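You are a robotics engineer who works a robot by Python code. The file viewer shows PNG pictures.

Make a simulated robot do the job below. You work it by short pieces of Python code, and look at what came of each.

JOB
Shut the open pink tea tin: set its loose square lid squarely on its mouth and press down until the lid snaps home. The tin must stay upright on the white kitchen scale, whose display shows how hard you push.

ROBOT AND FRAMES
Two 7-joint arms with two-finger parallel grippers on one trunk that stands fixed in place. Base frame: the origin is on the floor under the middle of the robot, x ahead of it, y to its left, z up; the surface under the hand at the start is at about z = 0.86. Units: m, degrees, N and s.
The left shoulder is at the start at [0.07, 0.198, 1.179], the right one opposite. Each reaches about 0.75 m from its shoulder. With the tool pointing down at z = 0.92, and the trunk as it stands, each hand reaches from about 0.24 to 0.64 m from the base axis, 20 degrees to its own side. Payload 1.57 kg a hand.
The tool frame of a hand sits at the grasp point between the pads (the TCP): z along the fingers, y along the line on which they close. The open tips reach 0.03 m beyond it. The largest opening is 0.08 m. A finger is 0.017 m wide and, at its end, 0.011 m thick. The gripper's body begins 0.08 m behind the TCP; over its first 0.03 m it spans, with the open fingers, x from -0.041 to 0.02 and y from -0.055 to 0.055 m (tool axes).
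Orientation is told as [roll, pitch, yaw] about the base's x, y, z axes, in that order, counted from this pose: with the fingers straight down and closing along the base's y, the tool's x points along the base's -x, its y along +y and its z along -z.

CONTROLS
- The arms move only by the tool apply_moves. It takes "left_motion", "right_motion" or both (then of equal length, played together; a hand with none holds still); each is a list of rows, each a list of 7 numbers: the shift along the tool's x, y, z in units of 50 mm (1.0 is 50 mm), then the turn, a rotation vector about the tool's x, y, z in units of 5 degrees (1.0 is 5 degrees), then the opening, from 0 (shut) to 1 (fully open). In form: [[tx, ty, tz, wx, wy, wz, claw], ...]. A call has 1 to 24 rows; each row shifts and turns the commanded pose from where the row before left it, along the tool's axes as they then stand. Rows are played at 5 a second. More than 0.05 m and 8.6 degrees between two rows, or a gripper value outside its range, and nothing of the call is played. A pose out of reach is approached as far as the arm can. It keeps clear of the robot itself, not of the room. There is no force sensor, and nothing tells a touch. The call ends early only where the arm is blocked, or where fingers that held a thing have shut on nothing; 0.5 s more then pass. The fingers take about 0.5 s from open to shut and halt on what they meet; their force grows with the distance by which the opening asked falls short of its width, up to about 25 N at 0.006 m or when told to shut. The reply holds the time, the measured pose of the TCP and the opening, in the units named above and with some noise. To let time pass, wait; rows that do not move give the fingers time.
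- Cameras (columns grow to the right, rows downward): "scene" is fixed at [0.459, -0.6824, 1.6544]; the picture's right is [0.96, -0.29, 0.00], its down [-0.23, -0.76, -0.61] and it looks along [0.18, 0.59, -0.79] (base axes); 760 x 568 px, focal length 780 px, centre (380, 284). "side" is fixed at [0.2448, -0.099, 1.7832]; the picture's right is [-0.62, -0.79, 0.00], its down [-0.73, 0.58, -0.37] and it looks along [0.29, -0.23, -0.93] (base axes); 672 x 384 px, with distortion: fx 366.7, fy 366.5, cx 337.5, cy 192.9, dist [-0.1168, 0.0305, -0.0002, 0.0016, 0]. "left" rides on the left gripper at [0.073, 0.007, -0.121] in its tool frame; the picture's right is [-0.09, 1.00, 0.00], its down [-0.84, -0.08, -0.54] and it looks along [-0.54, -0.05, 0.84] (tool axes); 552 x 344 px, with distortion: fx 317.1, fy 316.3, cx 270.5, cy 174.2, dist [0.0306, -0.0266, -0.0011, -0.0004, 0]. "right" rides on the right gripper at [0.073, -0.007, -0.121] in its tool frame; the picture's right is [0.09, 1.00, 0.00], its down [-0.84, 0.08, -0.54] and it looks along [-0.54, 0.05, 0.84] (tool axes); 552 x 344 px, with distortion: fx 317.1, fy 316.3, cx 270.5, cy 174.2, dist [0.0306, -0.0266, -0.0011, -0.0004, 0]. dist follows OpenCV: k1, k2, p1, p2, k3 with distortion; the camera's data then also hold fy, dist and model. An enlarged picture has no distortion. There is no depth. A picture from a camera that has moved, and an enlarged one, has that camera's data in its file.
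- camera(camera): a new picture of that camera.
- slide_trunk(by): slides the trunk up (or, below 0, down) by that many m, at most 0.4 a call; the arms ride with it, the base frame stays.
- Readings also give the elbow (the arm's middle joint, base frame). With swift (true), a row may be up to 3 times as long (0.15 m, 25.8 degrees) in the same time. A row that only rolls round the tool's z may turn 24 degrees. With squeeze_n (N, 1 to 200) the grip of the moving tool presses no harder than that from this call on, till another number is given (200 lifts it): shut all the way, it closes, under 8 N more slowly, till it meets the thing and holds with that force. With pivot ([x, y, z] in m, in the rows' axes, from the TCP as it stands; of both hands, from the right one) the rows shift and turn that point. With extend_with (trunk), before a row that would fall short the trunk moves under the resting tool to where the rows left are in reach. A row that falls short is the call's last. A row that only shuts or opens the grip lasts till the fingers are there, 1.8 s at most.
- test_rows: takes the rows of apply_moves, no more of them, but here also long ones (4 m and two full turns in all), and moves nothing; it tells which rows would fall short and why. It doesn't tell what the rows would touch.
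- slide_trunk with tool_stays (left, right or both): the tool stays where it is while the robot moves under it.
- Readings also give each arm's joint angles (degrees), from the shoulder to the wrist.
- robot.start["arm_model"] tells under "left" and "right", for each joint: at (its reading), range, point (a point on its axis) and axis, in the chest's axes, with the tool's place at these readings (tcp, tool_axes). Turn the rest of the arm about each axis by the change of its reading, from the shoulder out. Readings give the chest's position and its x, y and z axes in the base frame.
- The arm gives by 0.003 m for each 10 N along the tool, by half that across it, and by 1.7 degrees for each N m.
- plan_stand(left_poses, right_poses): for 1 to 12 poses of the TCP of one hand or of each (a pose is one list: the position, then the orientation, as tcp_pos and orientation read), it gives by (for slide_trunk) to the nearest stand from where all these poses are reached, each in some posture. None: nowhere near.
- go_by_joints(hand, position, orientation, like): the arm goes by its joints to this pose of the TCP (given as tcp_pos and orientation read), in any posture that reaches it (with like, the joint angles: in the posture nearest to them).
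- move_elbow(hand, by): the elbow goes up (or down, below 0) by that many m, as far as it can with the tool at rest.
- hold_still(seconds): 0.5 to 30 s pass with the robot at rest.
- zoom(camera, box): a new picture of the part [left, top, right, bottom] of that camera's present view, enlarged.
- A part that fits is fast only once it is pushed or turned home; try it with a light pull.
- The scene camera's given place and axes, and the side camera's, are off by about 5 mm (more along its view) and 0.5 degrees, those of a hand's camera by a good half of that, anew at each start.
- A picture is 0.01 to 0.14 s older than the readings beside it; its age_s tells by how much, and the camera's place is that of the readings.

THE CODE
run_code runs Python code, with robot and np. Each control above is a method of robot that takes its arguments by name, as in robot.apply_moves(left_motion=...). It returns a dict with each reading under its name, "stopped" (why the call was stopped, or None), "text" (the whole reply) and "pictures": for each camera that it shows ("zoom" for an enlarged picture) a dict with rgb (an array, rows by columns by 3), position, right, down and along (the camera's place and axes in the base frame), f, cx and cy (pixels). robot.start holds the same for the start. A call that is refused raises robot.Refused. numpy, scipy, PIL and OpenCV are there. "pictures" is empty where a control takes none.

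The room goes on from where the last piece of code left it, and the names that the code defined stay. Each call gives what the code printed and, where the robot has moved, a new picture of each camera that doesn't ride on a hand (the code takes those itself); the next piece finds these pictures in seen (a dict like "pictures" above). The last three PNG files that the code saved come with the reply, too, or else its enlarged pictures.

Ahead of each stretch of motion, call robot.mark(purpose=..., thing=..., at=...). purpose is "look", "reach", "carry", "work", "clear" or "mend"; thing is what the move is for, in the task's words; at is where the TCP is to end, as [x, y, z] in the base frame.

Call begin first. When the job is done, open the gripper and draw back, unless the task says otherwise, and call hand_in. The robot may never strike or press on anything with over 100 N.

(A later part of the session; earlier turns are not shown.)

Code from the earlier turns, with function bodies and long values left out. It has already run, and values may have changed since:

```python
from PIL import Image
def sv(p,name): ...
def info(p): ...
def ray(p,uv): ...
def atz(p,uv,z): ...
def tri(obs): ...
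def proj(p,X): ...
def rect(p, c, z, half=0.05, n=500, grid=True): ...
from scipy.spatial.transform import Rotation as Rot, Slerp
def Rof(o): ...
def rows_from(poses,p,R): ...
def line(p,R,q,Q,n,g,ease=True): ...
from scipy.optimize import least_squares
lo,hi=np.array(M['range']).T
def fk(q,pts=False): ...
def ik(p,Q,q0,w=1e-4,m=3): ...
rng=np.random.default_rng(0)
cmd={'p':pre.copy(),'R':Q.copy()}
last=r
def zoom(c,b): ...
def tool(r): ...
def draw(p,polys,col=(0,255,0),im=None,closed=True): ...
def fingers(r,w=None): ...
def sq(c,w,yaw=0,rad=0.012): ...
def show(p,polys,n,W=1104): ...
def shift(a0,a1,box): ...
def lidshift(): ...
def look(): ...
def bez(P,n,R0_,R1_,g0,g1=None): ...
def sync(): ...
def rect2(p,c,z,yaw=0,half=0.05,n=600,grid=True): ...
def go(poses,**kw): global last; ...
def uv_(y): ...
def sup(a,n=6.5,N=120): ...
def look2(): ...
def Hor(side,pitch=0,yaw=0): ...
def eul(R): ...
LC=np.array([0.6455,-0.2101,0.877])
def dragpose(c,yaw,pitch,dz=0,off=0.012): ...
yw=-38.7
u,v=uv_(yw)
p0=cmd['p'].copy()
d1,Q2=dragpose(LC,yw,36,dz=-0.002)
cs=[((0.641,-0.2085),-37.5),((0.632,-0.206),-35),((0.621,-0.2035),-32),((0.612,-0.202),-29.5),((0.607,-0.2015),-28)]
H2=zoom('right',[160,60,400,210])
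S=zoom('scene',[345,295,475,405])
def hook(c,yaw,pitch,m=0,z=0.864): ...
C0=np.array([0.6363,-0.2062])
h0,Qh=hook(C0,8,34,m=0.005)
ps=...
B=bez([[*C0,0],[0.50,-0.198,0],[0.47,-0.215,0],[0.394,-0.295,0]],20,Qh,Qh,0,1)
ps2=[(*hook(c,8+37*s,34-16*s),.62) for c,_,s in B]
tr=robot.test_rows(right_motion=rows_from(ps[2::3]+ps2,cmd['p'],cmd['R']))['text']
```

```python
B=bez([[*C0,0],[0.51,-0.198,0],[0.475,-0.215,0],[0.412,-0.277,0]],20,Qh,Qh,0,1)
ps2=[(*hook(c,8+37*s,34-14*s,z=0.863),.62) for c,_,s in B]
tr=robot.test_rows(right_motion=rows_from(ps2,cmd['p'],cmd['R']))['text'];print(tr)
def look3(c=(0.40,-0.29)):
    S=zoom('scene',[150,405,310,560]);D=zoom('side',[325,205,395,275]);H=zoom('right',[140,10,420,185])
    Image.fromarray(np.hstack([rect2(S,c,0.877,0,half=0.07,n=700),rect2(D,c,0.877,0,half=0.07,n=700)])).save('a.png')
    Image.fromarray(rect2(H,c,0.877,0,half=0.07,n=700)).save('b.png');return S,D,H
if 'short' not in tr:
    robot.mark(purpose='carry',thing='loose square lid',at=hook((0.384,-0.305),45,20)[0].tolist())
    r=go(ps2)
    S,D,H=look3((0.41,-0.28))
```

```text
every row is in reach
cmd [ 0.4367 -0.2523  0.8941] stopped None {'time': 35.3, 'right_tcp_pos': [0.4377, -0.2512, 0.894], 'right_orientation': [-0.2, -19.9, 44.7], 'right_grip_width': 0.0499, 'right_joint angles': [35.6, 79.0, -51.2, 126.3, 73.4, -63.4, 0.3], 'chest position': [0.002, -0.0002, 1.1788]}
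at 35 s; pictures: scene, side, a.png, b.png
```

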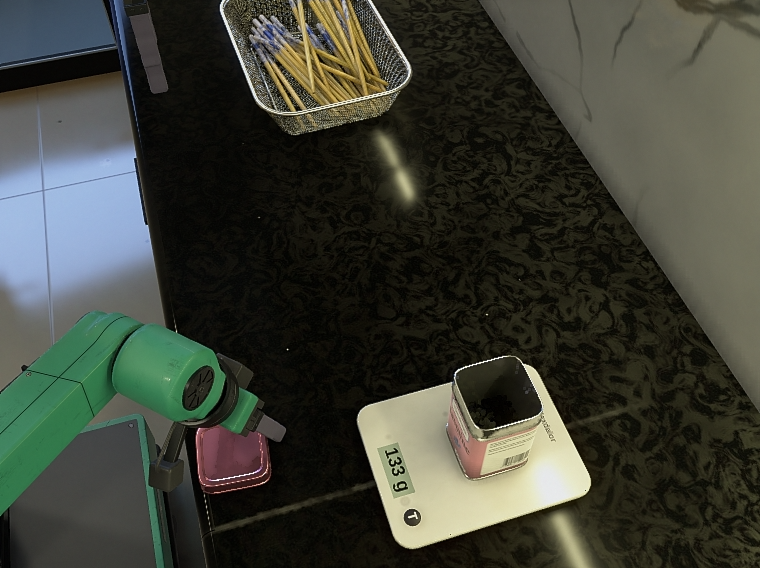

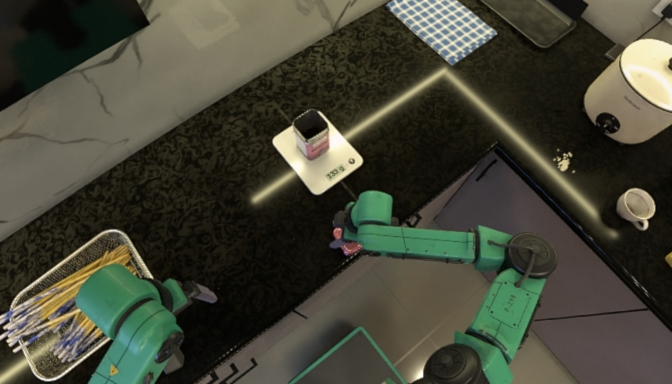

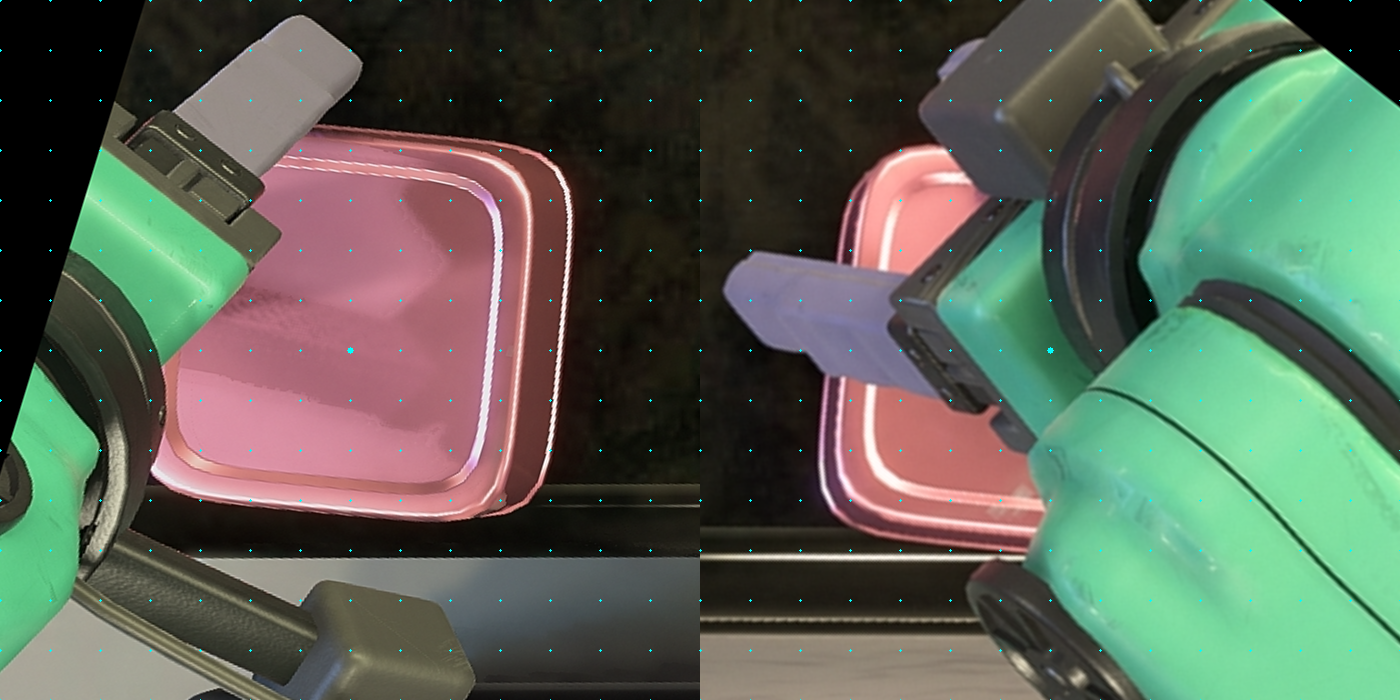

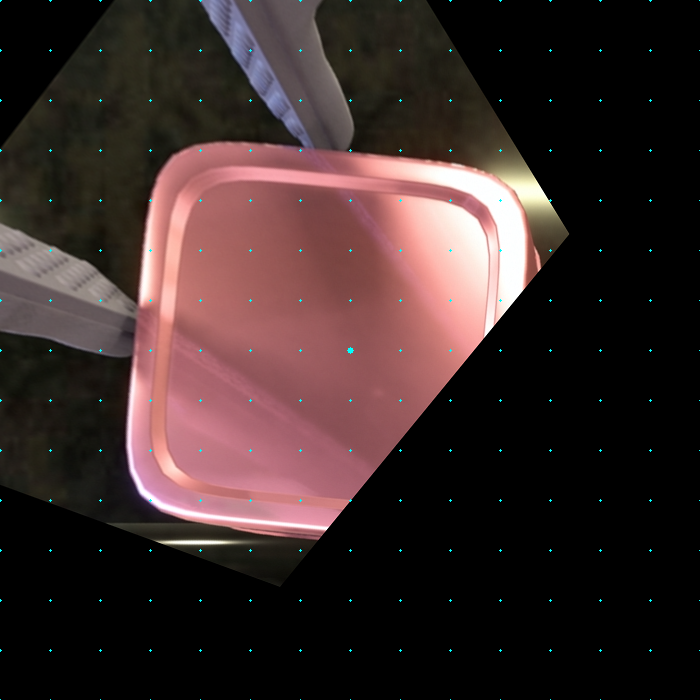

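```python
B=bez([[0.412,-0.277,0],[0.385,-0.303,0]],8,Qh,Qh,0,1)
ps2=[(*hook(c,45+5.5*s,20,z=0.863),.62) for c,_,s in B]
tr=robot.test_rows(right_motion=rows_from(ps2,cmd['p'],cmd['R']))['text'];print(tr)
if 'short' not in tr:
    r=go(ps2)
    S,D,H=look3((0.387,-0.303))
```

```text
every row is in reach
cmd [ 0.4072 -0.276   0.8941] stopped None {'time': 37.4, 'right_tcp_pos': [0.4086, -0.2747, 0.8944], 'right_orientation': [0.1, -20.1, 50.1], 'right_grip_width': 0.0499, 'right_joint angles': [33.2, 89.5, -51.1, 129.7, 81.5, -56.7, -10.1], 'chest position': [0.0019, -0.0004, 1.1788]}
at 37 s; pictures: scene, side, a.png, b.png
```

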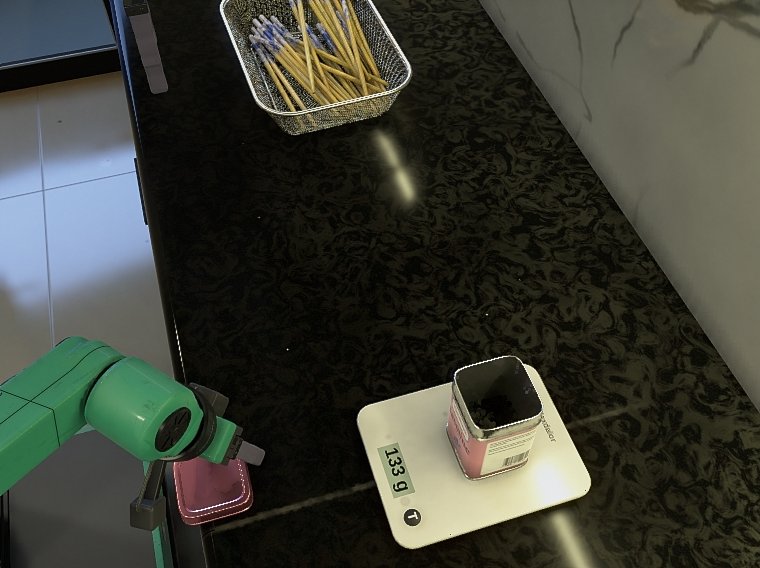

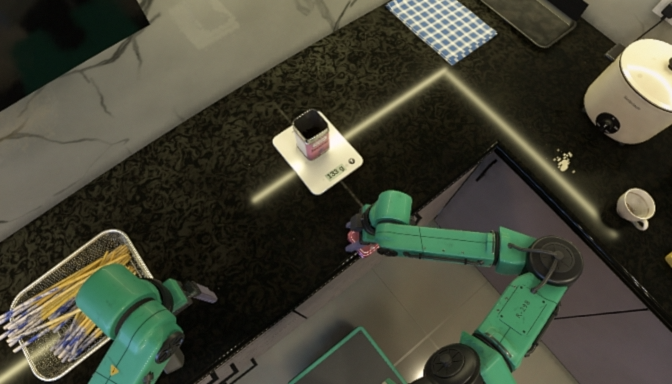

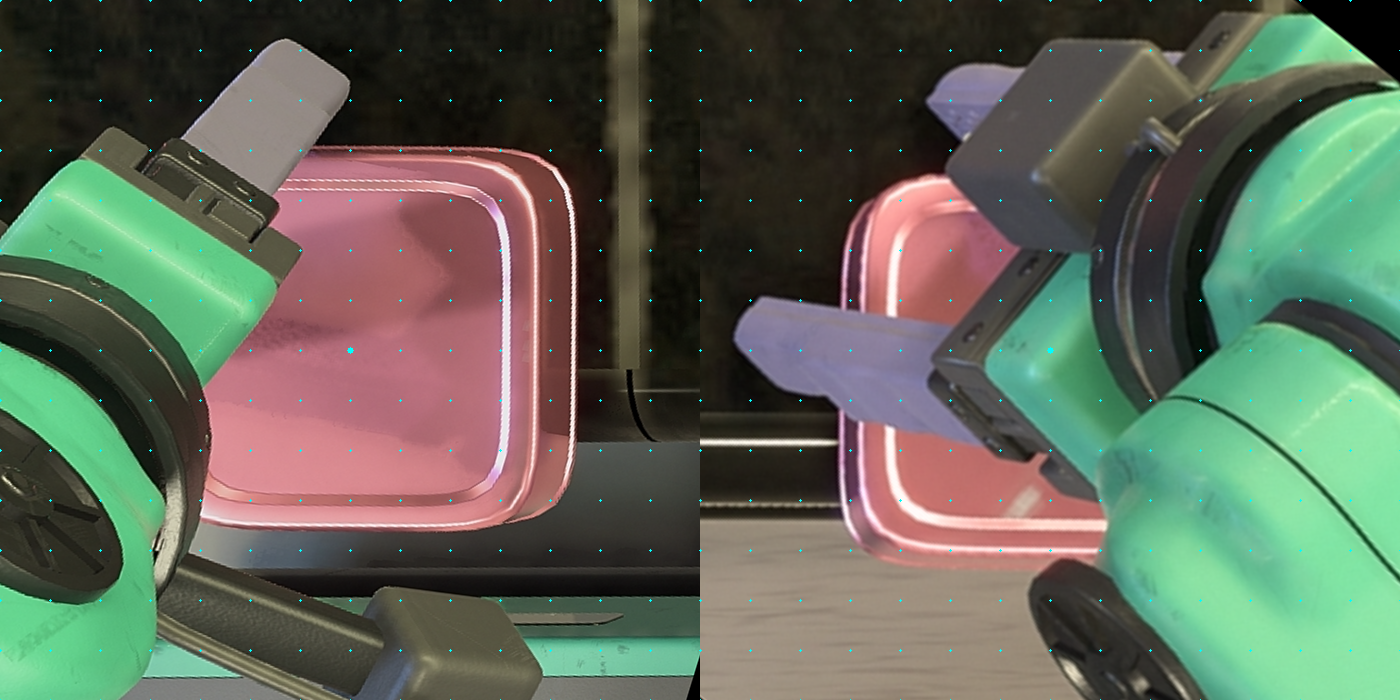

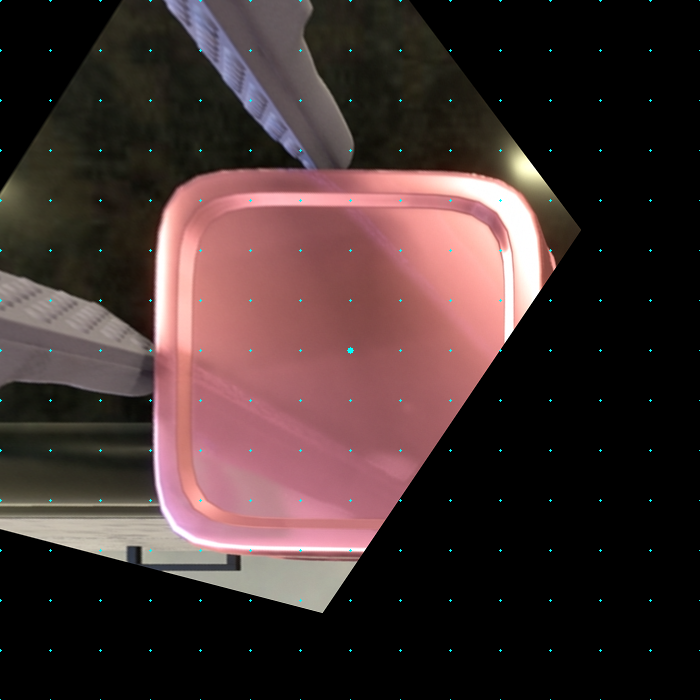

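```python
def handpts(w):
    P=[]
    for s in (-1,1):
        for x in (-.0095,.0095):
            for z in np.linspace(-.08,.03,12):
                for y in (w/2,w/2+(.011 if z>0 else .016)):P.append([x,s*y,z])
    for x in (-.045,0,.02):
        for y in (-.06,0,.06):
            for z in (-.08,-.11,-.15):P.append([x,y,z])
    for dx in (-.02,.03):
        for dy in (-.025,.025):
            for dz in (-.03,.015):P.append([.073+dx,-.007+dy,-.121+dz])
    for a_ in np.linspace(0,6.28,8):
        for z in (-.15,-.21,-.26):P.append([.055*np.cos(a_),.055*np.sin(a_),z])
    return np.array(P)
def dbox(P,lo_,hi_): return np.linalg.norm(np.maximum(0,np.maximum(np.array(lo_)-P,P-np.array(hi_))),axis=1).min()
HA=Hor(-1,0,-0.7);u,v=uv_(50);p0=cmd['p'].copy();Rr0=cmd['R'].copy()
pre=np.array([0.304,-0.302,0.868])
ps=[(p0+0.004*u+[0,0,0.003],Rr0,.62),(p0+0.005*u+[0,0,0.016],Rr0,.62)]
ps+=bez([ps[-1][0],p0+[-0.01,-0.02,0.085],[0.285,-0.37,0.95],[0.28,-0.31,0.87],pre],18,Rr0,HA,.62)
ps=[(p,R,.62 if i<9 else .42) for i,(p,R,_) in enumerate(ps)]
for p,R,g_ in ps:
    P=p+handpts(0.05)@R.T
    print(p,round(dbox(P,[.3455,-.343,.858],[.427,-.261,.877]),3),round(dbox(P,[.36,-2,0],[2,2,.8585]),3))
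print(np.abs(np.array(rows_from(ps,cmd['p'],cmd['R']))).max(0),np.linalg.norm(np.array(rows_from(ps,cmd['p'],cmd['R']))[:,3:6],axis=1).max()*5)
ex=[(np.array(p),HA,.42) for p in [[0.328,-0.302,0.868],[0.34,-0.31,0.94],[0.52,-0.34,1.02],[0.61,-0.35,0.99]]]
print(robot.test_rows(right_motion=rows_from(ps+ex,cmd['p'],cmd['R']))['text'])
```

```text
[ 0.4098 -0.273   0.8971] 0.001 0.007
[ 0.4105 -0.2722  0.9101] 0.004 0.02
[ 0.4091 -0.2743  0.9155] 0.007 0.024
[ 0.406  -0.278   0.9232] 0.013 0.03
[ 0.4004 -0.2837  0.9315] 0.018 0.037
[ 0.3918 -0.291   0.939 ] 0.023 0.042
[ 0.3801 -0.2995  0.9441] 0.026 0.044
[ 0.3659 -0.3083  0.9459] 0.025 0.045
[ 0.3504 -0.3163  0.944 ] 0.022 0.044
[ 0.3349 -0.3225  0.9384] 0.022 0.045
[ 0.3208 -0.3261  0.9297] 0.023 0.046
[ 0.3092 -0.3269  0.9188] 0.024 0.045
[ 0.3008 -0.325   0.9071] 0.028 0.045
[ 0.2958 -0.3212  0.8958] 0.03 0.045
[ 0.2939 -0.3164  0.8858] 0.028 0.044
[ 0.2944 -0.3115  0.8781] 0.025 0.041
[ 0.2966 -0.3074  0.8727] 0.023 0.037
[ 0.2994 -0.3045  0.8697] 0.021 0.032
[ 0.3021 -0.3028  0.8684] 0.02 0.028
[ 0.304 -0.302  0.868] 0.019 0.026
[0.2741 0.2837 0.2375 1.1983 0.2246 0.6752 0.62  ] 6.968224269591925
every row is in reach
at 37 s; pictures: scene, side
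```

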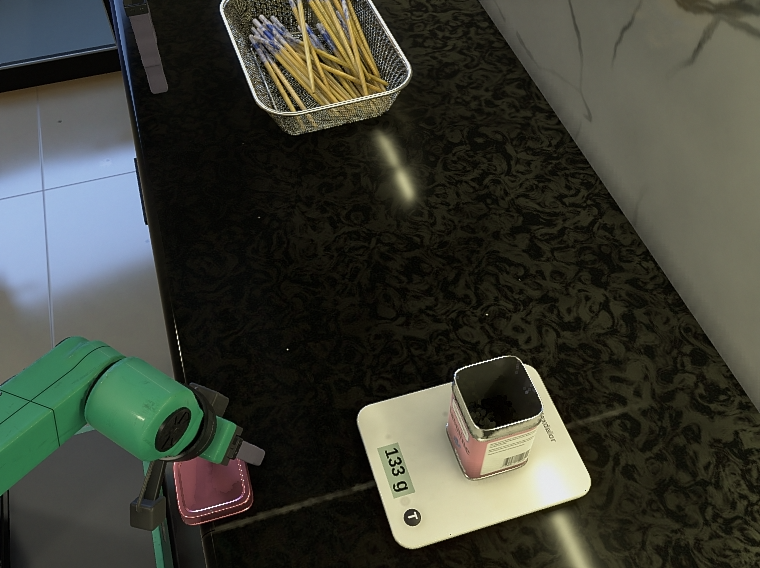

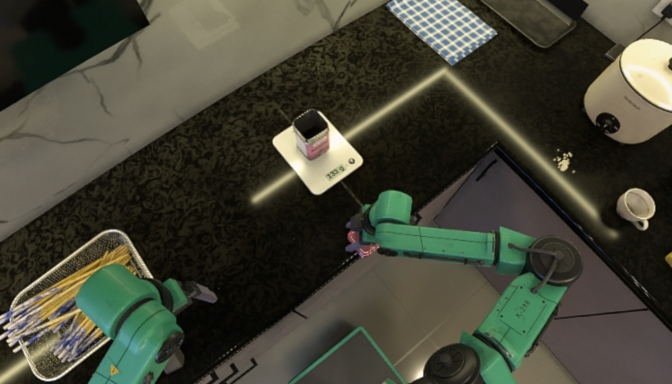

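```python
ps=[(p0+0.004*u+[0,0,0.003],Rr0,.62),(p0+0.006*u+[0,0,0.012],Rr0,.62),(p0+0.006*u+[0,0,0.023],Rr0,.62)]
ps+=bez([ps[-1][0],p0+[-0.01,-0.02,0.095],[0.28,-0.37,0.96],[0.275,-0.31,0.87],pre],19,Rr0,HA,.62)
ps=[(p,R,.62 if i<10 else .42) for i,(p,R,_) in enumerate(ps)]
tr=robot.test_rows(right_motion=rows_from(ps,cmd['p'],cmd['R']))['text'];print(tr)
if 'short' not in tr:
    robot.mark(purpose='reach',thing='loose square lid',at=[0.328,-0.302,0.868])
    r=go(ps)
    print(tool(last)[1])
    S=zoom('scene',[110,425,270,560]);D=zoom('side',[335,215,405,285]);H=zoom('right',[150,20,400,200])
    c=(0.37,-0.303)
    Image.fromarray(np.hstack([rect2(S,c,0.877,0,half=0.07,n=700),rect2(D,c,0.877,0,half=0.07,n=700)])).save('a.png')
    show(H,fingers(last)+[sq([0.386,-0.302,0.877],0.076,-0.7,0.014),sq([0.386,-0.302,0.8585],0.078,-0.7,0.015)],'b')
```

```text
right hand would fall short: row 9, 10, 11, 12, 13, 14, 15, 16, 17, 18, 19, 20, 21 (row 9: joint 4, 6 at its end (1 is at the shoulder); short by 0.011 m and 4.0 degrees; another posture of the arm reaches the last pose; with extend_with the robot looks for a place from which the rows are in reach)
at 37 s; pictures: scene, side
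```

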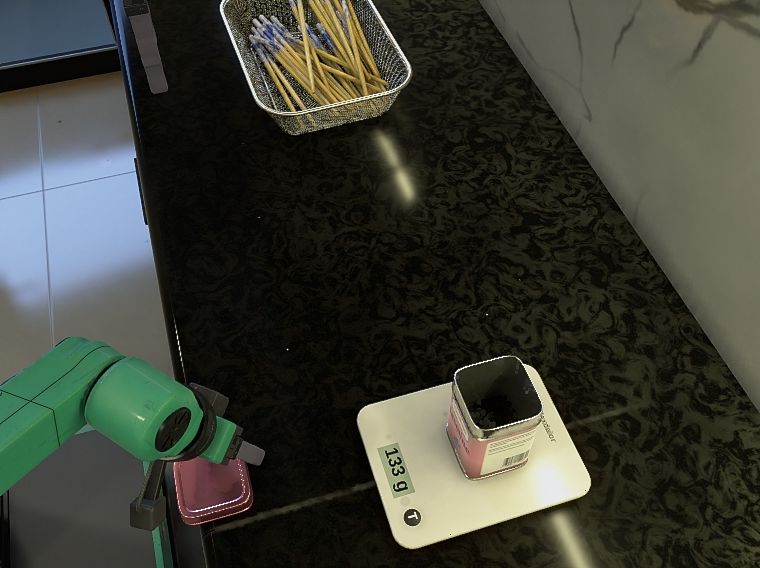

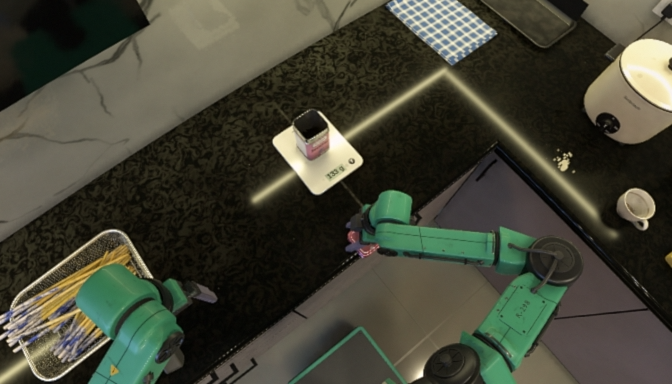

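```python
def swing(y1,y2):
    ps=[(p0+0.004*u+[0,0,0.003],Rr0,.62),(p0+0.006*u+[0,0,0.012],Rr0,.62),(p0+0.005*u+[0,0,0.024],Rr0,.62)]
    ps+=bez([ps[-1][0],p0+[0.0,y1,0.075],[0.285,y2,0.94],[0.275,-0.33,0.868],pre],19,Rr0,HA,.62)
    return [(p,R,.62 if i<10 else .42) for i,(p,R,_) in enumerate(ps)]
for y1,y2 in [(-0.05,-0.43),(-0.09,-0.47)]:
    ps=swing(y1,y2);print(y1,y2,robot.test_rows(right_motion=rows_from(ps[1:3]+ps[4:]+ex,cmd['p'],cmd['R']))['text'])
    q=np.array(last['right_joint angles'])
    for p,R,_ in ps:
        q,e=ik(p,R,q,w=1e-3,m=1);P=p+handpts(0.05)@R.T
        print(p.round(3),q.round(0),round(e,3),round(dbox(P,[.3455,-.343,.858],[.427,-.261,.877]),3),round(dbox(P,[.36,-2,0],[2,2,.8585]),3))
```

```text
-0.05 -0.43 every row is in reach
[ 0.41  -0.273  0.897] [ 34.  88. -51. 129.  82. -58. -11.] 0.0 0.001 0.007
[ 0.411 -0.271  0.906] [ 35.  88. -50. 129.  83. -59. -10.] 0.0 0.004 0.016
[ 0.41  -0.272  0.918] [ 36.  89. -49. 130.  85. -61. -11.] 0.0 0.01 0.028
[ 0.41  -0.276  0.922] [ 36.  91. -49. 131.  84. -59. -11.] 0.0 0.013 0.031
[ 0.408 -0.283  0.927] [ 35.  95. -50. 133.  83. -56. -11.] 0.0 0.016 0.034
[ 0.404 -0.293  0.933] [ 35. 100. -51. 136.  80. -51. -11.] 0.001 0.02 0.038
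[ 0.397 -0.305  0.938] [ 35. 106. -55. 140.  76. -45. -11.] 0.001 0.022 0.041
[ 0.387 -0.319  0.941] [ 36. 113. -61. 143.  68. -37.  -9.] 0.005 0.023 0.042
[ 0.375 -0.332  0.942] [ 14. 128. -57. 143.  35. -13.  20.] 0.015 0.022 0.04
[ 0.36  -0.345  0.94 ] [ 28. 127. -75. 143.  12. -13.  28.] 0.005 0.018 0.038
[ 0.344 -0.354  0.935] [ 46. 127. -97. 142.  -5. -14.  29.] 0.005 0.015 0.038
[ 0.329 -0.36   0.928] [  64.  130. -118.  141.  -22.  -12.   28.] 0.004 0.017 0.04
[ 0.316 -0.361  0.919] [  82.  138. -136.  138.  -35.   -9.   24.] 0.003 0.019 0.041
[ 0.305 -0.358  0.909] [  92.  146. -143.  133.  -61.   -3.   38.] 0.055 0.025 0.043
[ 0.297 -0.352  0.898] [  75.  131. -135.  128.  -99.  -25.   86.] 0.011 0.03 0.045
[ 0.293 -0.343  0.889] [  80.  129. -144.  124. -104.  -33.   84.] 0.001 0.03 0.046
[ 0.292 -0.333  0.881] [  68.  110. -146.  120.  -93.  -58.   77.] 0.006 0.027 0.045
[ 0.293 -0.323  0.875] [  61.   97. -146.  116.  -87.  -73.   73.] 0.003 0.025 0.042
[ 0.296 -0.315  0.871] [  58.   88. -146.  112.  -84.  -83.   71.] 0.002 0.023 0.037
[ 0.299 -0.308  0.869] [  55.   83. -146.  109.  -82.  -89.   69.] 0.001 0.021 0.033
[ 0.302 -0.304  0.868] [  54.   79. -145.  107.  -80.  -93.   68.] 0.001 0.02 0.029
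[ 0.304 -0.302  0.868] [  53.   77. -145.  106.  -80.  -95.   67.] 0.0 0.019 0.026
-0.09 -0.47 right hand would fall short: row 12, 13, 14, 15, 16, 17, 18, 19, 20, 21, 22, 23 (row 12: joint 2 at its end (1 is at the shoulder); short by 0.006 m and 2.0 degrees; another posture of the arm reaches the last pose; with extend_with the robot looks for a place from which the rows are in reach)
[ 0.41  -0.273  0.897] [ 34.  88. -51. 129.  82. -58. -11.] 0.0 0.001 0.007
[ 0.411 -0.271  0.906] [ 35.  88. -50. 129.  83. -59. -10.] 0.0 0.004 0.016
[ 0.41  -0.272  0.918] [ 36.  89. -49. 130.  85. -61. -11.] 0.0 0.01 0.028
[ 0.41  -0.279  0.922] [ 36.  92. -49. 131.  84. -59. -11.] 0.0 0.013 0.031
[ 0.408 -0.291  0.927] [ 35.  96. -50. 133.  84. -55. -13.] 0.0 0.016 0.034
[ 0.404 -0.306  0.933] [ 36. 101. -52. 135.  83. -50. -14.] 0.001 0.02 0.038
[ 0.397 -0.323  0.938] [ 36. 108. -55. 137.  80. -43. -16.] 0.001 0.022 0.041
[ 0.387 -0.341  0.941] [ 37. 114. -61. 140.  74. -35. -16.] 0.001 0.023 0.042
[ 0.375 -0.358  0.942] [ 40. 120. -71. 143.  63. -26. -13.] 0.002 0.022 0.04
[ 0.36  -0.372  0.94 ] [ 41. 125. -82. 143.  39. -16.  -2.] 0.008 0.025 0.038
[ 0.344 -0.382  0.935] [  57.  128. -103.  143.   23.  -15.   -2.] 0.005 0.022 0.038
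[ 0.329 -0.386  0.928] [  74.  134. -122.  142.    9.  -13.   -5.] 0.004 0.025 0.04
[ 0.316 -0.385  0.919] [  87.  142. -137.  140.   -2.  -10.  -11.] 0.002 0.031 0.041
[ 0.305 -0.378  0.909] [  93.  146. -143.  133.  -36.   -2.   13.] 0.083 0.031 0.043
[ 0.297 -0.367  0.898] [  67.  127. -129.  126.  -99.  -29.   91.] 0.015 0.031 0.045
[ 0.293 -0.353  0.889] [  73.  124. -140.  123. -101.  -38.   86.] 0.002 0.031 0.046
[ 0.292 -0.34   0.881] [  70.  112. -146.  119.  -95.  -56.   78.] 0.004 0.027 0.045
[ 0.293 -0.327  0.875] [  62.   98. -146.  115.  -88.  -72.   74.] 0.003 0.025 0.042
[ 0.296 -0.316  0.871] [  58.   89. -146.  112.  -84.  -83.   71.] 0.002 0.023 0.037
[ 0.299 -0.309  0.869] [  56.   83. -146.  109.  -82.  -89.   69.] 0.001 0.021 0.033
[ 0.302 -0.304  0.868] [  54.   79. -145.  107.  -80.  -93.   68.] 0.001 0.02 0.029
[ 0.304 -0.302  0.868] [  53.   77. -145.  106.  -80.  -95.   67.] 0.0 0.019 0.026
at 37 s; pictures: scene, side
```

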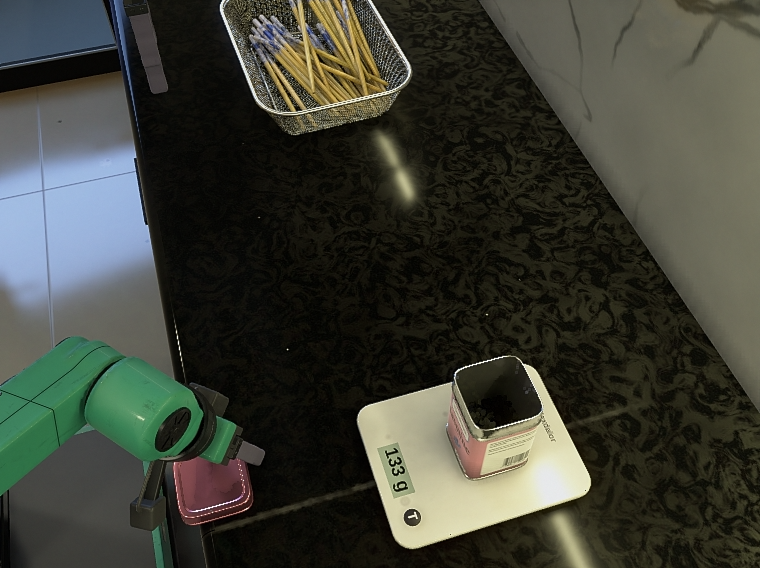

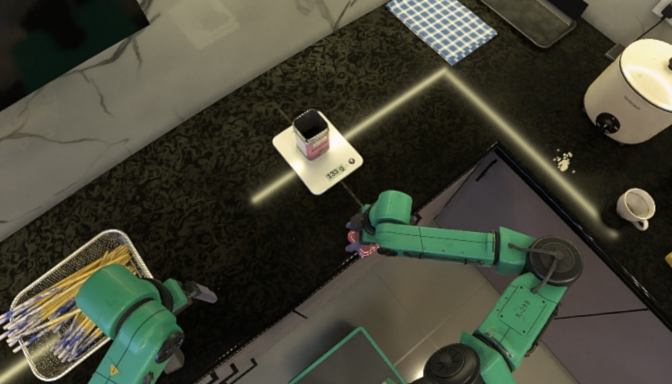

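```python
qn=np.array(last['right_joint angles']);HP=handpts(0.05)
pre=np.array([0.29,-0.305,0.870])
def clear_path(qa,qb):
    m1=m2=9;dev=0;zmin=9;pa=fk(qa)[0];pb=fk(qb)[0];d=(pb-pa)/np.linalg.norm(pb-pa)
    for s in np.linspace(0,1,25):
        p,R=fk(qa+(qb-qa)*s);P=p+HP@R.T
        m1=min(m1,dbox(P,[.3455,-.343,.858],[.427,-.261,.877]));m2=min(m2,dbox(P,[.36,-2,0],[2,2,.8585]));dev=max(dev,np.linalg.norm(np.cross(p-pa,d)));zmin=min(zmin,p[2])
    return np.round([m1,m2,dev,zmin],3)
lifts=[p0+[0,0,0.06],p0+[-0.04,-0.04,0.06]]
ql=[ik(p,Rr0,qn,w=1e-3,m=1) for p in lifts];print(ql)
for side in (-1,1):
    Hh=Hor(side,0,-0.7);sols=[]
    for i in range(60):
        q,e=ik(pre,Hh,qn if i==0 else rng.uniform(lo,hi))
        if e<0.005 and fk(q,True)[2][3][1]<-0.26 and all(np.abs(q-s).max()>10 for s in sols): sols.append(q)
    print('side',side)
    for q in sorted(sols,key=lambda q:np.abs(q-qn).sum()):
        qq=q.copy();j6=[]
        for p,R,_ in bez([pre,[0.36,-0.31,0.93],[0.5,-0.34,1.02],[0.61,-0.35,1.0]],8,Hh,Hh,1):
            qq,e=ik(p,R,qq,w=1e-3);j6.append(qq[5])
        print(q.round(0),fk(q,True)[2][3].round(2),*[clear_path(a_[0],q) for a_ in ql],'tin',qq.round(0),round(np.abs(j6).min()))
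```

```text
[(array([ 39.0838,  92.6806, -45.1395, 131.8026,  91.4339, -64.4652, -11.4395]), np.float64(0.0007429313470331217)), (array([ 42.1458, 108.0636, -52.1597, 135.4798, 101.0764, -55.8528, -22.065 ]), np.float64(0.001942211534901183))]
side -1
[  18.   85. -106.  130.   93.   90. -135.] [ 0.08 -0.44  1.13] [0.    0.    0.119 0.865] [0.003 0.    0.11  0.867] tin [  53.   74.  -72.  104.  142.   33. -152.] 33
[  34.   84. -123.  130.   94.   92. -135.] [ 0.08 -0.44  1.13] [0.    0.    0.121 0.865] [0.004 0.    0.11  0.866] tin [  67.   75.  -88.  104.  142.   36. -148.] 36
[-33.  81. -52. 106. -93. -84.  67.] [ 0.05 -0.44  1.12] [0.    0.    0.191 0.87 ] [0.008 0.    0.185 0.87 ] tin [ 17.  63. -34.  83. -84. -19.  61.] 19
[-16.  82. -71. 106. -91. -87.  67.] [ 0.06 -0.44  1.12] [0.    0.    0.194 0.87 ] [0.011 0.    0.194 0.87 ] tin [ 25.  67. -46.  83. -80. -23.  62.] 23
[  5.  83. -93. 106. -88. -89.  67.] [ 0.07 -0.44  1.12] [0.    0.    0.196 0.87 ] [0.012 0.    0.202 0.87 ] tin [ 39.  71. -65.  84. -75. -28.  65.] 28
[  33.   81. -124.  106.  -85.  -93.   67.] [ 0.09 -0.44  1.12] [0.    0.    0.193 0.87 ] [0.013 0.    0.206 0.87 ] tin [ 63.  73. -95.  84. -70. -34.  69.] 34
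[-42.  79. -42. 106. -94. -82.  67.] [ 0.04 -0.44  1.12] [0.    0.    0.188 0.87 ] [0.008 0.    0.178 0.87 ] tin [ 15.  61. -30.  83. -86. -17.  60.] 17
[  54.   82. -144.  130.   96.   95. -135.] [ 0.1  -0.44  1.13] [0.    0.    0.127 0.864] [0.003 0.    0.115 0.864] tin [  83.   73. -108.  104.  141.   40. -142.] 40
[  51.   78. -144.  106.  -82.  -96.   67.] [ 0.11 -0.44  1.12] [0.    0.    0.186 0.865] [0.01  0.    0.202 0.861] tin [  79.   72. -115.   84.  -67.  -38.   71.] 38
[-55.  76. -27. 106. -98. -78.  67.] [ 0.02 -0.44  1.12] [0.   0.   0.18 0.87] [0.    0.    0.165 0.87 ] tin [-63. 131.   4.  87. -48. -57.  89.] 57
[ 130.   98.  144.  130.   89.   83. -135.] [ 0.05 -0.44  1.13] [0.029 0.04  0.846 0.765] [0.029 0.04  0.837 0.765] tin [ 167.   73.  144.  119.  101.   54. -103.] 54
[ 146.   96.  127.  131.   90.   86. -135.] [ 0.06 -0.44  1.13] [0.029 0.04  0.845 0.766] [0.029 0.04  0.836 0.766] tin [ 167.   73.  144.  119.  101.   54. -103.] 54
[ 167.   95.  106.  130.   91.   88. -135.] [ 0.07 -0.45  1.13] [0.029 0.04  0.845 0.766] [0.029 0.04  0.835 0.766] tin [ 167.   73.  144.  119.  101.   54. -103.] 54
[158.  98. 116. 106. -91. -86.  67.] [ 0.06 -0.44  1.12] [0.029 0.04  0.849 0.761] [0.029 0.04  0.86  0.754] tin [167.  70. 144. 109. -67. -49.  81.] 49
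[133. 102. 144. 106. -96. -81.  67.] [ 0.04 -0.44  1.12] [0.029 0.04  0.857 0.757] [0.029 0.04  0.871 0.751] tin [167.  70. 144. 109. -67. -49.  81.] 49
side 1
[-21.  85. -66. 130.  91.  87.  45.] [ 0.06 -0.44  1.13] [0.    0.    0.119 0.866] [0.    0.    0.119 0.867] tin [ 25.  70. -38. 103. 146.  26.  15.] 26
[ -8.  85. -80. 130.  92.  88.  45.] [ 0.07 -0.45  1.13] [0.    0.    0.119 0.866] [0.    0.    0.115 0.867] tin [ 33.  72. -48. 103. 145.  29.  20.] 29
[  8.  85. -96. 130.  92.  89.  45.] [ 0.07 -0.45  1.13] [0.    0.    0.118 0.866] [0.    0.    0.111 0.867] tin [ 45.  74. -63. 104. 143.  32.  25.] 32
[  31.   84. -120.  130.   94.   91.   45.] [ 0.08 -0.44  1.13] [0.    0.    0.12  0.865] [0.    0.    0.11  0.866] tin [ 65.  75. -86. 104. 142.  36.  32.] 36
[-63.  78. -22. 130.  86.  79.  45.] [ 0.03 -0.44  1.13] [0.    0.    0.131 0.865] [0.    0.    0.145 0.866] tin [-61. 129.  20. 103. 146.  57.  62.] 57
[  54.   82. -144.  130.   96.   95.   45.] [ 0.1  -0.44  1.13] [0.    0.    0.127 0.864] [0.    0.    0.115 0.864] tin [  83.   73. -108.  104.  141.   40.   38.] 40
[  -6.   83.  -82.  106.  -90.  -88. -113.] [ 0.07 -0.44  1.12] [0.    0.    0.195 0.87 ] [0.007 0.    0.198 0.87 ] tin [  31.   69.  -55.   84.  -78.  -26. -116.] 26
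[  11.   83. -100.  106.  -88.  -90. -113.] [ 0.08 -0.44  1.12] [0.    0.    0.195 0.87 ] [0.009 0.    0.204 0.87 ] tin [  44.   72.  -72.   84.  -74.  -30. -114.] 30
[  39.   81. -131.  106.  -84.  -94. -113.] [ 0.09 -0.44  1.12] [0.    0.    0.191 0.87 ] [0.013 0.    0.205 0.87 ] tin [  68.   73. -102.   84.  -69.  -36. -110.] 36
[ -47.   78.  -36.  106.  -96.  -81. -113.] [ 0.04 -0.44  1.12] [0.    0.    0.186 0.87 ] [0.    0.    0.174 0.87 ] tin [-63. 131.   5.  87. -48. -57. -91.] 56
[  51.   78. -144.  106.  -82.  -97. -113.] [ 0.11 -0.44  1.12] [0.    0.    0.186 0.865] [0.013 0.    0.202 0.861] tin [  79.   72. -115.   84.  -67.  -38. -109.] 38
[ -63.   70.  -15.  106. -103.  -73. -112.] [ 0.   -0.43  1.11] [0.   0.   0.17 0.87] [0.    0.    0.152 0.87 ] tin [-63. 131.   4.  87. -48. -57. -91.] 57
[130.  98. 144. 130.  89.  83.  45.] [ 0.05 -0.44  1.13] [0.029 0.04  0.846 0.765] [0.029 0.04  0.837 0.765] tin [167.  73. 144. 119. 101.  54.  77.] 54
[160.  95. 113. 130.  91.  87.  45.] [ 0.06 -0.44  1.13] [0.029 0.04  0.845 0.766] [0.029 0.04  0.836 0.766] tin [167.  73. 144. 119. 101.  54.  77.] 54
[ 167.   98.  106.  106.  -90.  -87. -113.] [ 0.06 -0.44  1.12] [0.029 0.04  0.846 0.762] [0.029 0.04  0.857 0.754] tin [167.  70. 144. 109. -67. -49. -99.] 49
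[ 145.   99.  130.  106.  -93.  -84. -113.] [ 0.05 -0.44  1.12] [0.029 0.04  0.852 0.76 ] [0.029 0.04  0.865 0.753] tin [167.  70. 144. 109. -67. -49. -99.] 49
[ 133.  102.  144.  106.  -96.  -81. -113.] [ 0.04 -0.44  1.12] [0.029 0.04  0.857 0.757] [0.029 0.04  0.871 0.751] tin [167.  70. 144. 109. -67. -49. -99.] 49
at 37 s; pictures: none, as the robot has not moved
```

```python
HB=Hor(1,0,-0.7);pre=np.array([0.298,-0.303,0.869])
pl_=p0+0.005*u+[0,0,0.026]
qa=ik(pl_,Rr0,qn,w=1e-3,m=1)[0];qb=ik(pre,HB,np.array([15.,85,-103,130,92,89,45]))[0];print(qa,qb)
def jp(x,s):
    c1=qa+(qb-qa)/3+x[:7];c2=qa+2*(qb-qa)/3+x[7:]
    return (1-s)**3*qa+3*s*(1-s)**2*c1+3*s*s*(1-s)*c2+s**3*qb
def cost(x):
    out=[];pp=fk(qa)[0]
    for s in np.linspace(0,1,15)[1:]:
        q=jp(x,s);p,R=fk(q);P=p+HP@R.T;need=min(0.04,0.012+0.15*s,0.02+0.15*(1-s))
        out+=[30*max(0,need-dbox(P,[.3455,-.343,.858],[.427,-.261,.877])),30*max(0,need+0.005-np.maximum(.36-P[:,0],P[:,2]-.8585).min()),*(3*(p-pp)),0.05*max(0,q[3]-135)];pp=p
    return np.r_[out,x*0.004]
x0=np.zeros(14);x0[5]=25;x0[12]=25
sol=least_squares(cost,x0,max_nfev=25,diff_step=None,x_scale=10);print(sol.x.round(0),sol.cost)
ps=[(p0+0.004*u+[0,0,0.003],Rr0,.62),(p0+0.006*u+[0,0,0.013],Rr0,.62),(pl_,Rr0,.62)]
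n=21
for i in range(1,n+1):
    s=i/n;s=0.5*s+0.5*s*s*(3-2*s);q=jp(sol.x,s);p,R=fk(q);R=Rot.from_matrix(R).as_matrix()
    if i==n:p,R=pre,HB
    ps.append((p,R,.62 if i<8 else .42));P=p+HP@R.T
    print(p.round(3),R[:,2].round(2),q.round(0),round(dbox(P,[.3455,-.343,.858],[.427,-.261,.877]),3),round(dbox(P,[.36,-2,0],[2,2,.8585]),3))
rw=np.array(rows_from(ps,cmd['p'],cmd['R']));print(np.linalg.norm(rw[:,3:6],axis=1).max()*5)
print(robot.test_rows(right_motion=rw.tolist())['text'])
```

```text
[ 35.8097  89.5857 -48.5173 130.172   85.1104 -60.8277 -10.5628] [  15.7795   84.5809 -102.1589  130.2979   93.9101   88.7394   44.3789]
[  8.  29.   3.   4. -10.  28.  -1. -22.  42. -30.   9. -40.  61.  -2.] 0.11686477325794137
[ 0.42  -0.274  0.924] [ 0.29  0.29 -0.91] [ 36.  92. -50. 131.  85. -54.  -9.] 0.017 0.034
[ 0.43  -0.276  0.929] [ 0.37  0.32 -0.87] [ 36.  94. -52. 131.  84. -47.  -7.] 0.021 0.038
[ 0.439 -0.278  0.934] [ 0.45  0.35 -0.82] [ 35.  97. -54. 131.  83. -38.  -6.] 0.026 0.043
[ 0.444 -0.281  0.937] [ 0.53  0.38 -0.76] [ 34. 100. -57. 132.  81. -27.  -3.] 0.033 0.048
[ 0.445 -0.285  0.94 ] [ 0.6   0.41 -0.68] [ 33. 103. -60. 133.  80. -16.  -1.] 0.039 0.053
[ 0.441 -0.288  0.942] [ 0.66  0.45 -0.6 ] [ 32. 106. -64. 133.  78.  -5.   2.] 0.043 0.057
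[ 0.43  -0.291  0.943] [ 0.71  0.48 -0.52] [ 30. 109. -68. 134.  76.   7.   5.] 0.045 0.058
[ 0.415 -0.294  0.943] [ 0.76  0.5  -0.42] [ 27. 111. -73. 134.  74.  19.   8.] 0.045 0.058
[ 0.396 -0.298  0.945] [ 0.79  0.51 -0.33] [ 25. 112. -78. 135.  73.  31.  11.] 0.04 0.058
[ 0.375 -0.302  0.946] [ 0.83  0.5  -0.25] [ 22. 113. -83. 135.  71.  42.  14.] 0.04 0.059
[ 0.353 -0.308  0.948] [ 0.86  0.48 -0.17] [ 20. 114. -88. 135.  71.  52.  17.] 0.041 0.06
[ 0.332 -0.314  0.95 ] [ 0.89  0.44 -0.1 ] [ 17. 113. -92. 135.  70.  62.  21.] 0.042 0.06
[ 0.314 -0.321  0.95 ] [ 0.92  0.39 -0.04] [ 15. 112. -96. 135.  71.  70.  24.] 0.04 0.06
[ 0.298 -0.328  0.947] [0.95 0.32 0.  ] [ 14. 110. -99. 135.  72.  76.  27.] 0.039 0.062
[ 0.286 -0.333  0.941] [0.97 0.26 0.03] [  13.  107. -101.  135.   74.   82.   30.] 0.04 0.063
[ 0.279 -0.335  0.932] [0.98 0.19 0.04] [  12.  104. -103.  134.   76.   85.   33.] 0.04 0.062
[ 0.275 -0.334  0.92 ] [0.99 0.13 0.05] [  12.  100. -104.  133.   80.   88.   36.] 0.039 0.059
[ 0.277 -0.33   0.907] [1.   0.08 0.04] [  13.   96. -104.  133.   83.   89.   38.] 0.036 0.053
[ 0.281 -0.323  0.893] [1.   0.04 0.03] [  14.   92. -104.  132.   87.   90.   41.] 0.033 0.047
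[ 0.289 -0.314  0.88 ] [1.   0.01 0.01] [  15.   88. -103.  131.   91.   89.   43.] 0.026 0.04
[ 0.298 -0.303  0.869] [ 1.   -0.01  0.  ] [  16.   85. -102.  130.   94.   89.   44.] 0.022 0.032
8.757945742062462
every row is in reach
at 37 s; pictures: scene, side
```

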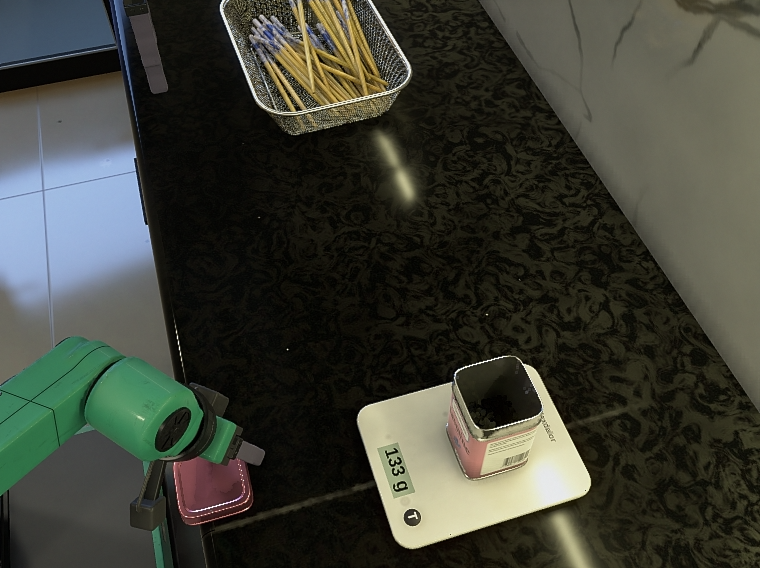

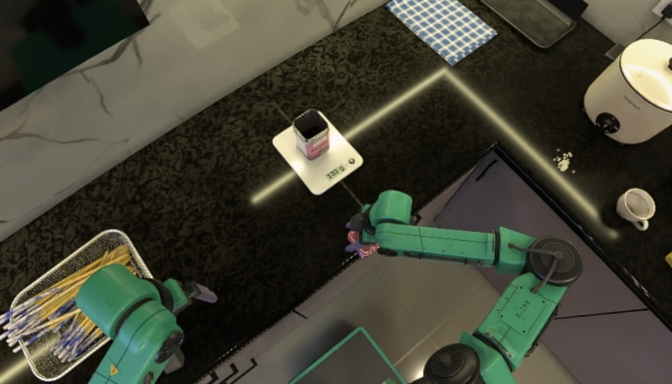

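```python
ps=[(p0+0.004*u+[0,0,0.003],Rr0,.62),(p0+0.006*u+[0,0,0.013],Rr0,.62),(pl_+0.002*u,Rr0,.62)]
for i in range(1,n+1):
    s=i/n;s=0.62*s+0.38*s*s*(3-2*s);q=jp(sol.x,s);p,R=fk(q);R=Rot.from_matrix(R).as_matrix()
    if i==n:p,R=pre,HB
    ps.append((p,R,.62 if i<8 else .42))
rw=np.array(rows_from(ps,cmd['p'],cmd['R']));print(np.linalg.norm(rw[:,3:6],axis=1).max()*5)
tr=robot.test_rows(right_motion=rw.tolist())['text'];print(tr)
def look4():
    S=zoom('scene',[110,425,270,560]);D=zoom('side',[335,215,405,285]);H=zoom('right',[150,20,400,200])
    c=(0.37,-0.303)
    Image.fromarray(np.hstack([rect2(S,c,0.877,0,half=0.07,n=700),rect2(D,c,0.877,0,half=0.07,n=700)])).save('a.png')
    show(H,fingers(last)+[sq([0.386,-0.302,0.877],0.076,-0.7,0.014),sq([0.386,-0.302,0.8585],0.078,-0.7,0.015)],'b')
    print(tool(last)[1]);return S,D,H
if 'short' not in tr:
    robot.mark(purpose='reach',thing='loose square lid',at=[0.328,-0.302,0.868])
    r=go(ps)
    S,D,H=look4()
```

```text
8.343403862424509
every row is in reach
cmd [ 0.298 -0.303  0.869] stopped None {'time': 42.6, 'right_tcp_pos': [0.2996, -0.3008, 0.8708], 'right_orientation': [89.9, 0.1, -91.0], 'right_grip_width': 0.0339, 'right_joint angles': [15.7, 84.7, -102.2, 131.3, 94.0, 89.1, 43.6], 'chest position': [0.0017, -0.0003, 1.1785]}
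[[ 0.0175  0.0017  0.9998]
 [ 0.9998 -0.0018 -0.0174]
 [ 0.0017  1.     -0.0017]]
at 43 s; pictures: scene, side, a.png, b.png
```

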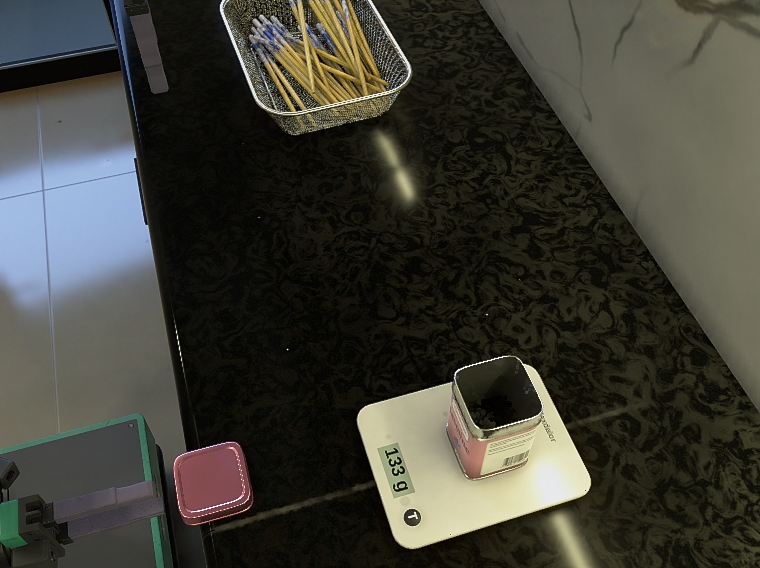

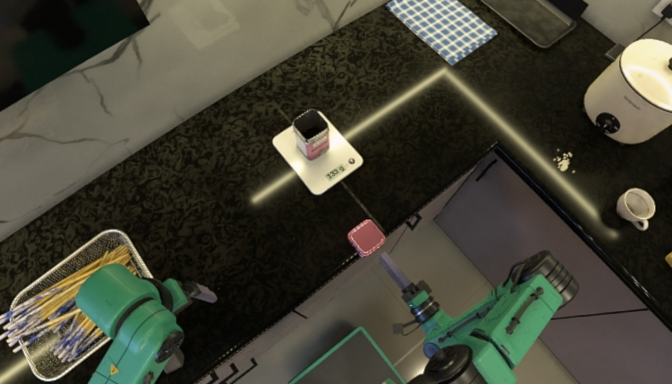

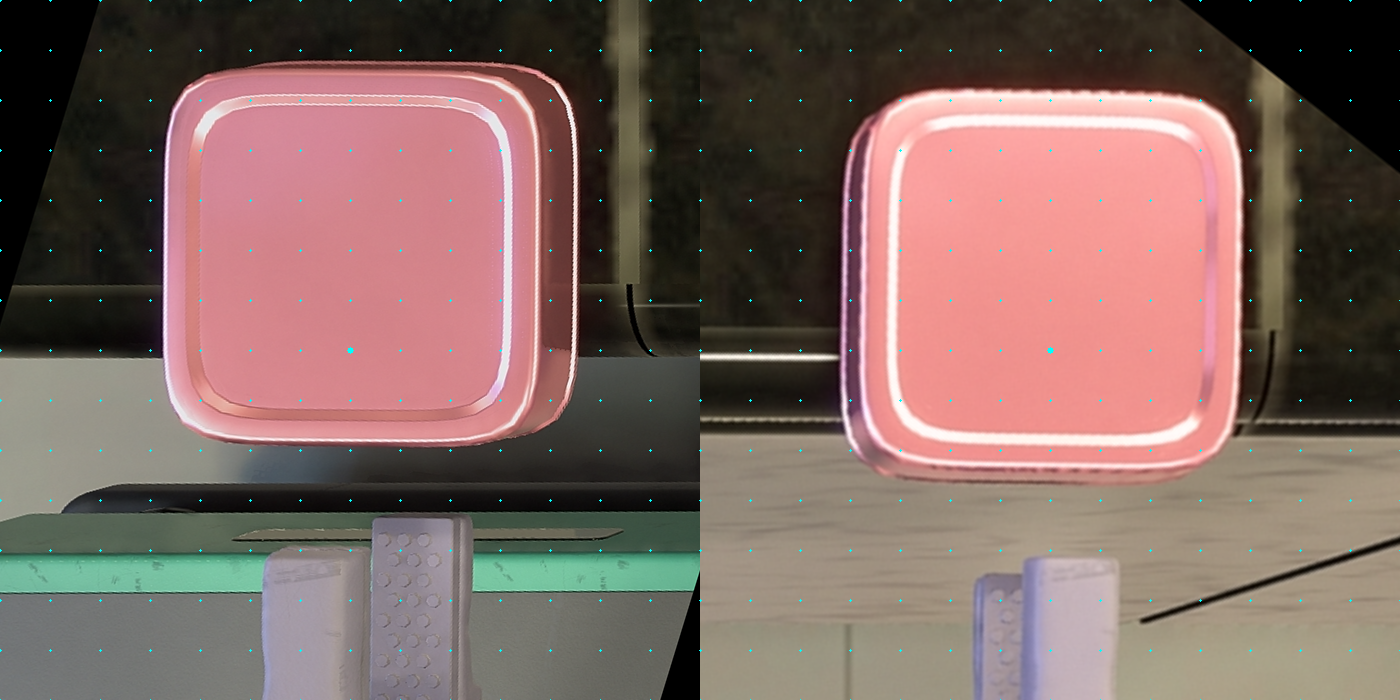

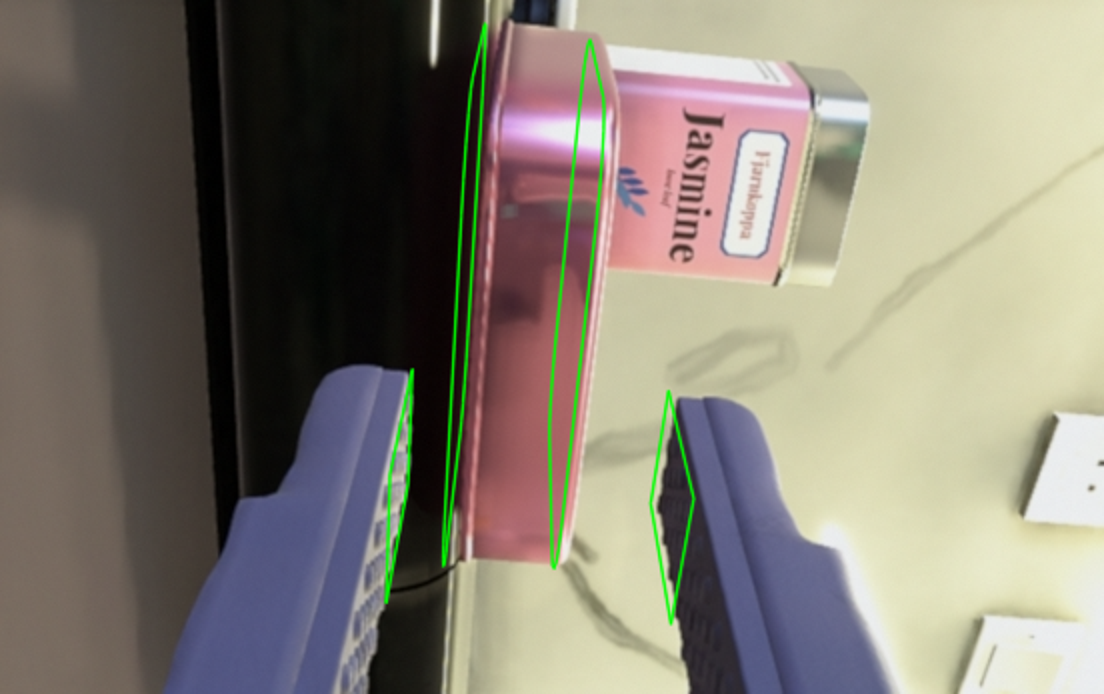

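```python
r=go(line(cmd['p'],HB,cmd['p']+[0.0295,-0.0003,-0.001],HB,5,.42))
S,D,H=look4()
```

```text
cmd [ 0.3275 -0.3033  0.868 ] stopped None {'time': 44.1, 'right_tcp_pos': [0.3275, -0.3005, 0.8686], 'right_orientation': [89.7, 0.1, -90.9], 'right_grip_width': 0.0339, 'right_joint angles': [18.6, 84.0, -98.9, 130.1, 98.3, 84.5, 43.5], 'chest position': [0.003, -0.001, 1.1779]}
[[ 0.0157  0.0052  0.9999]
 [ 0.9999 -0.0018 -0.0157]
 [ 0.0017  1.     -0.0052]]
at 44 s; pictures: scene, side, a.png, b.png
```

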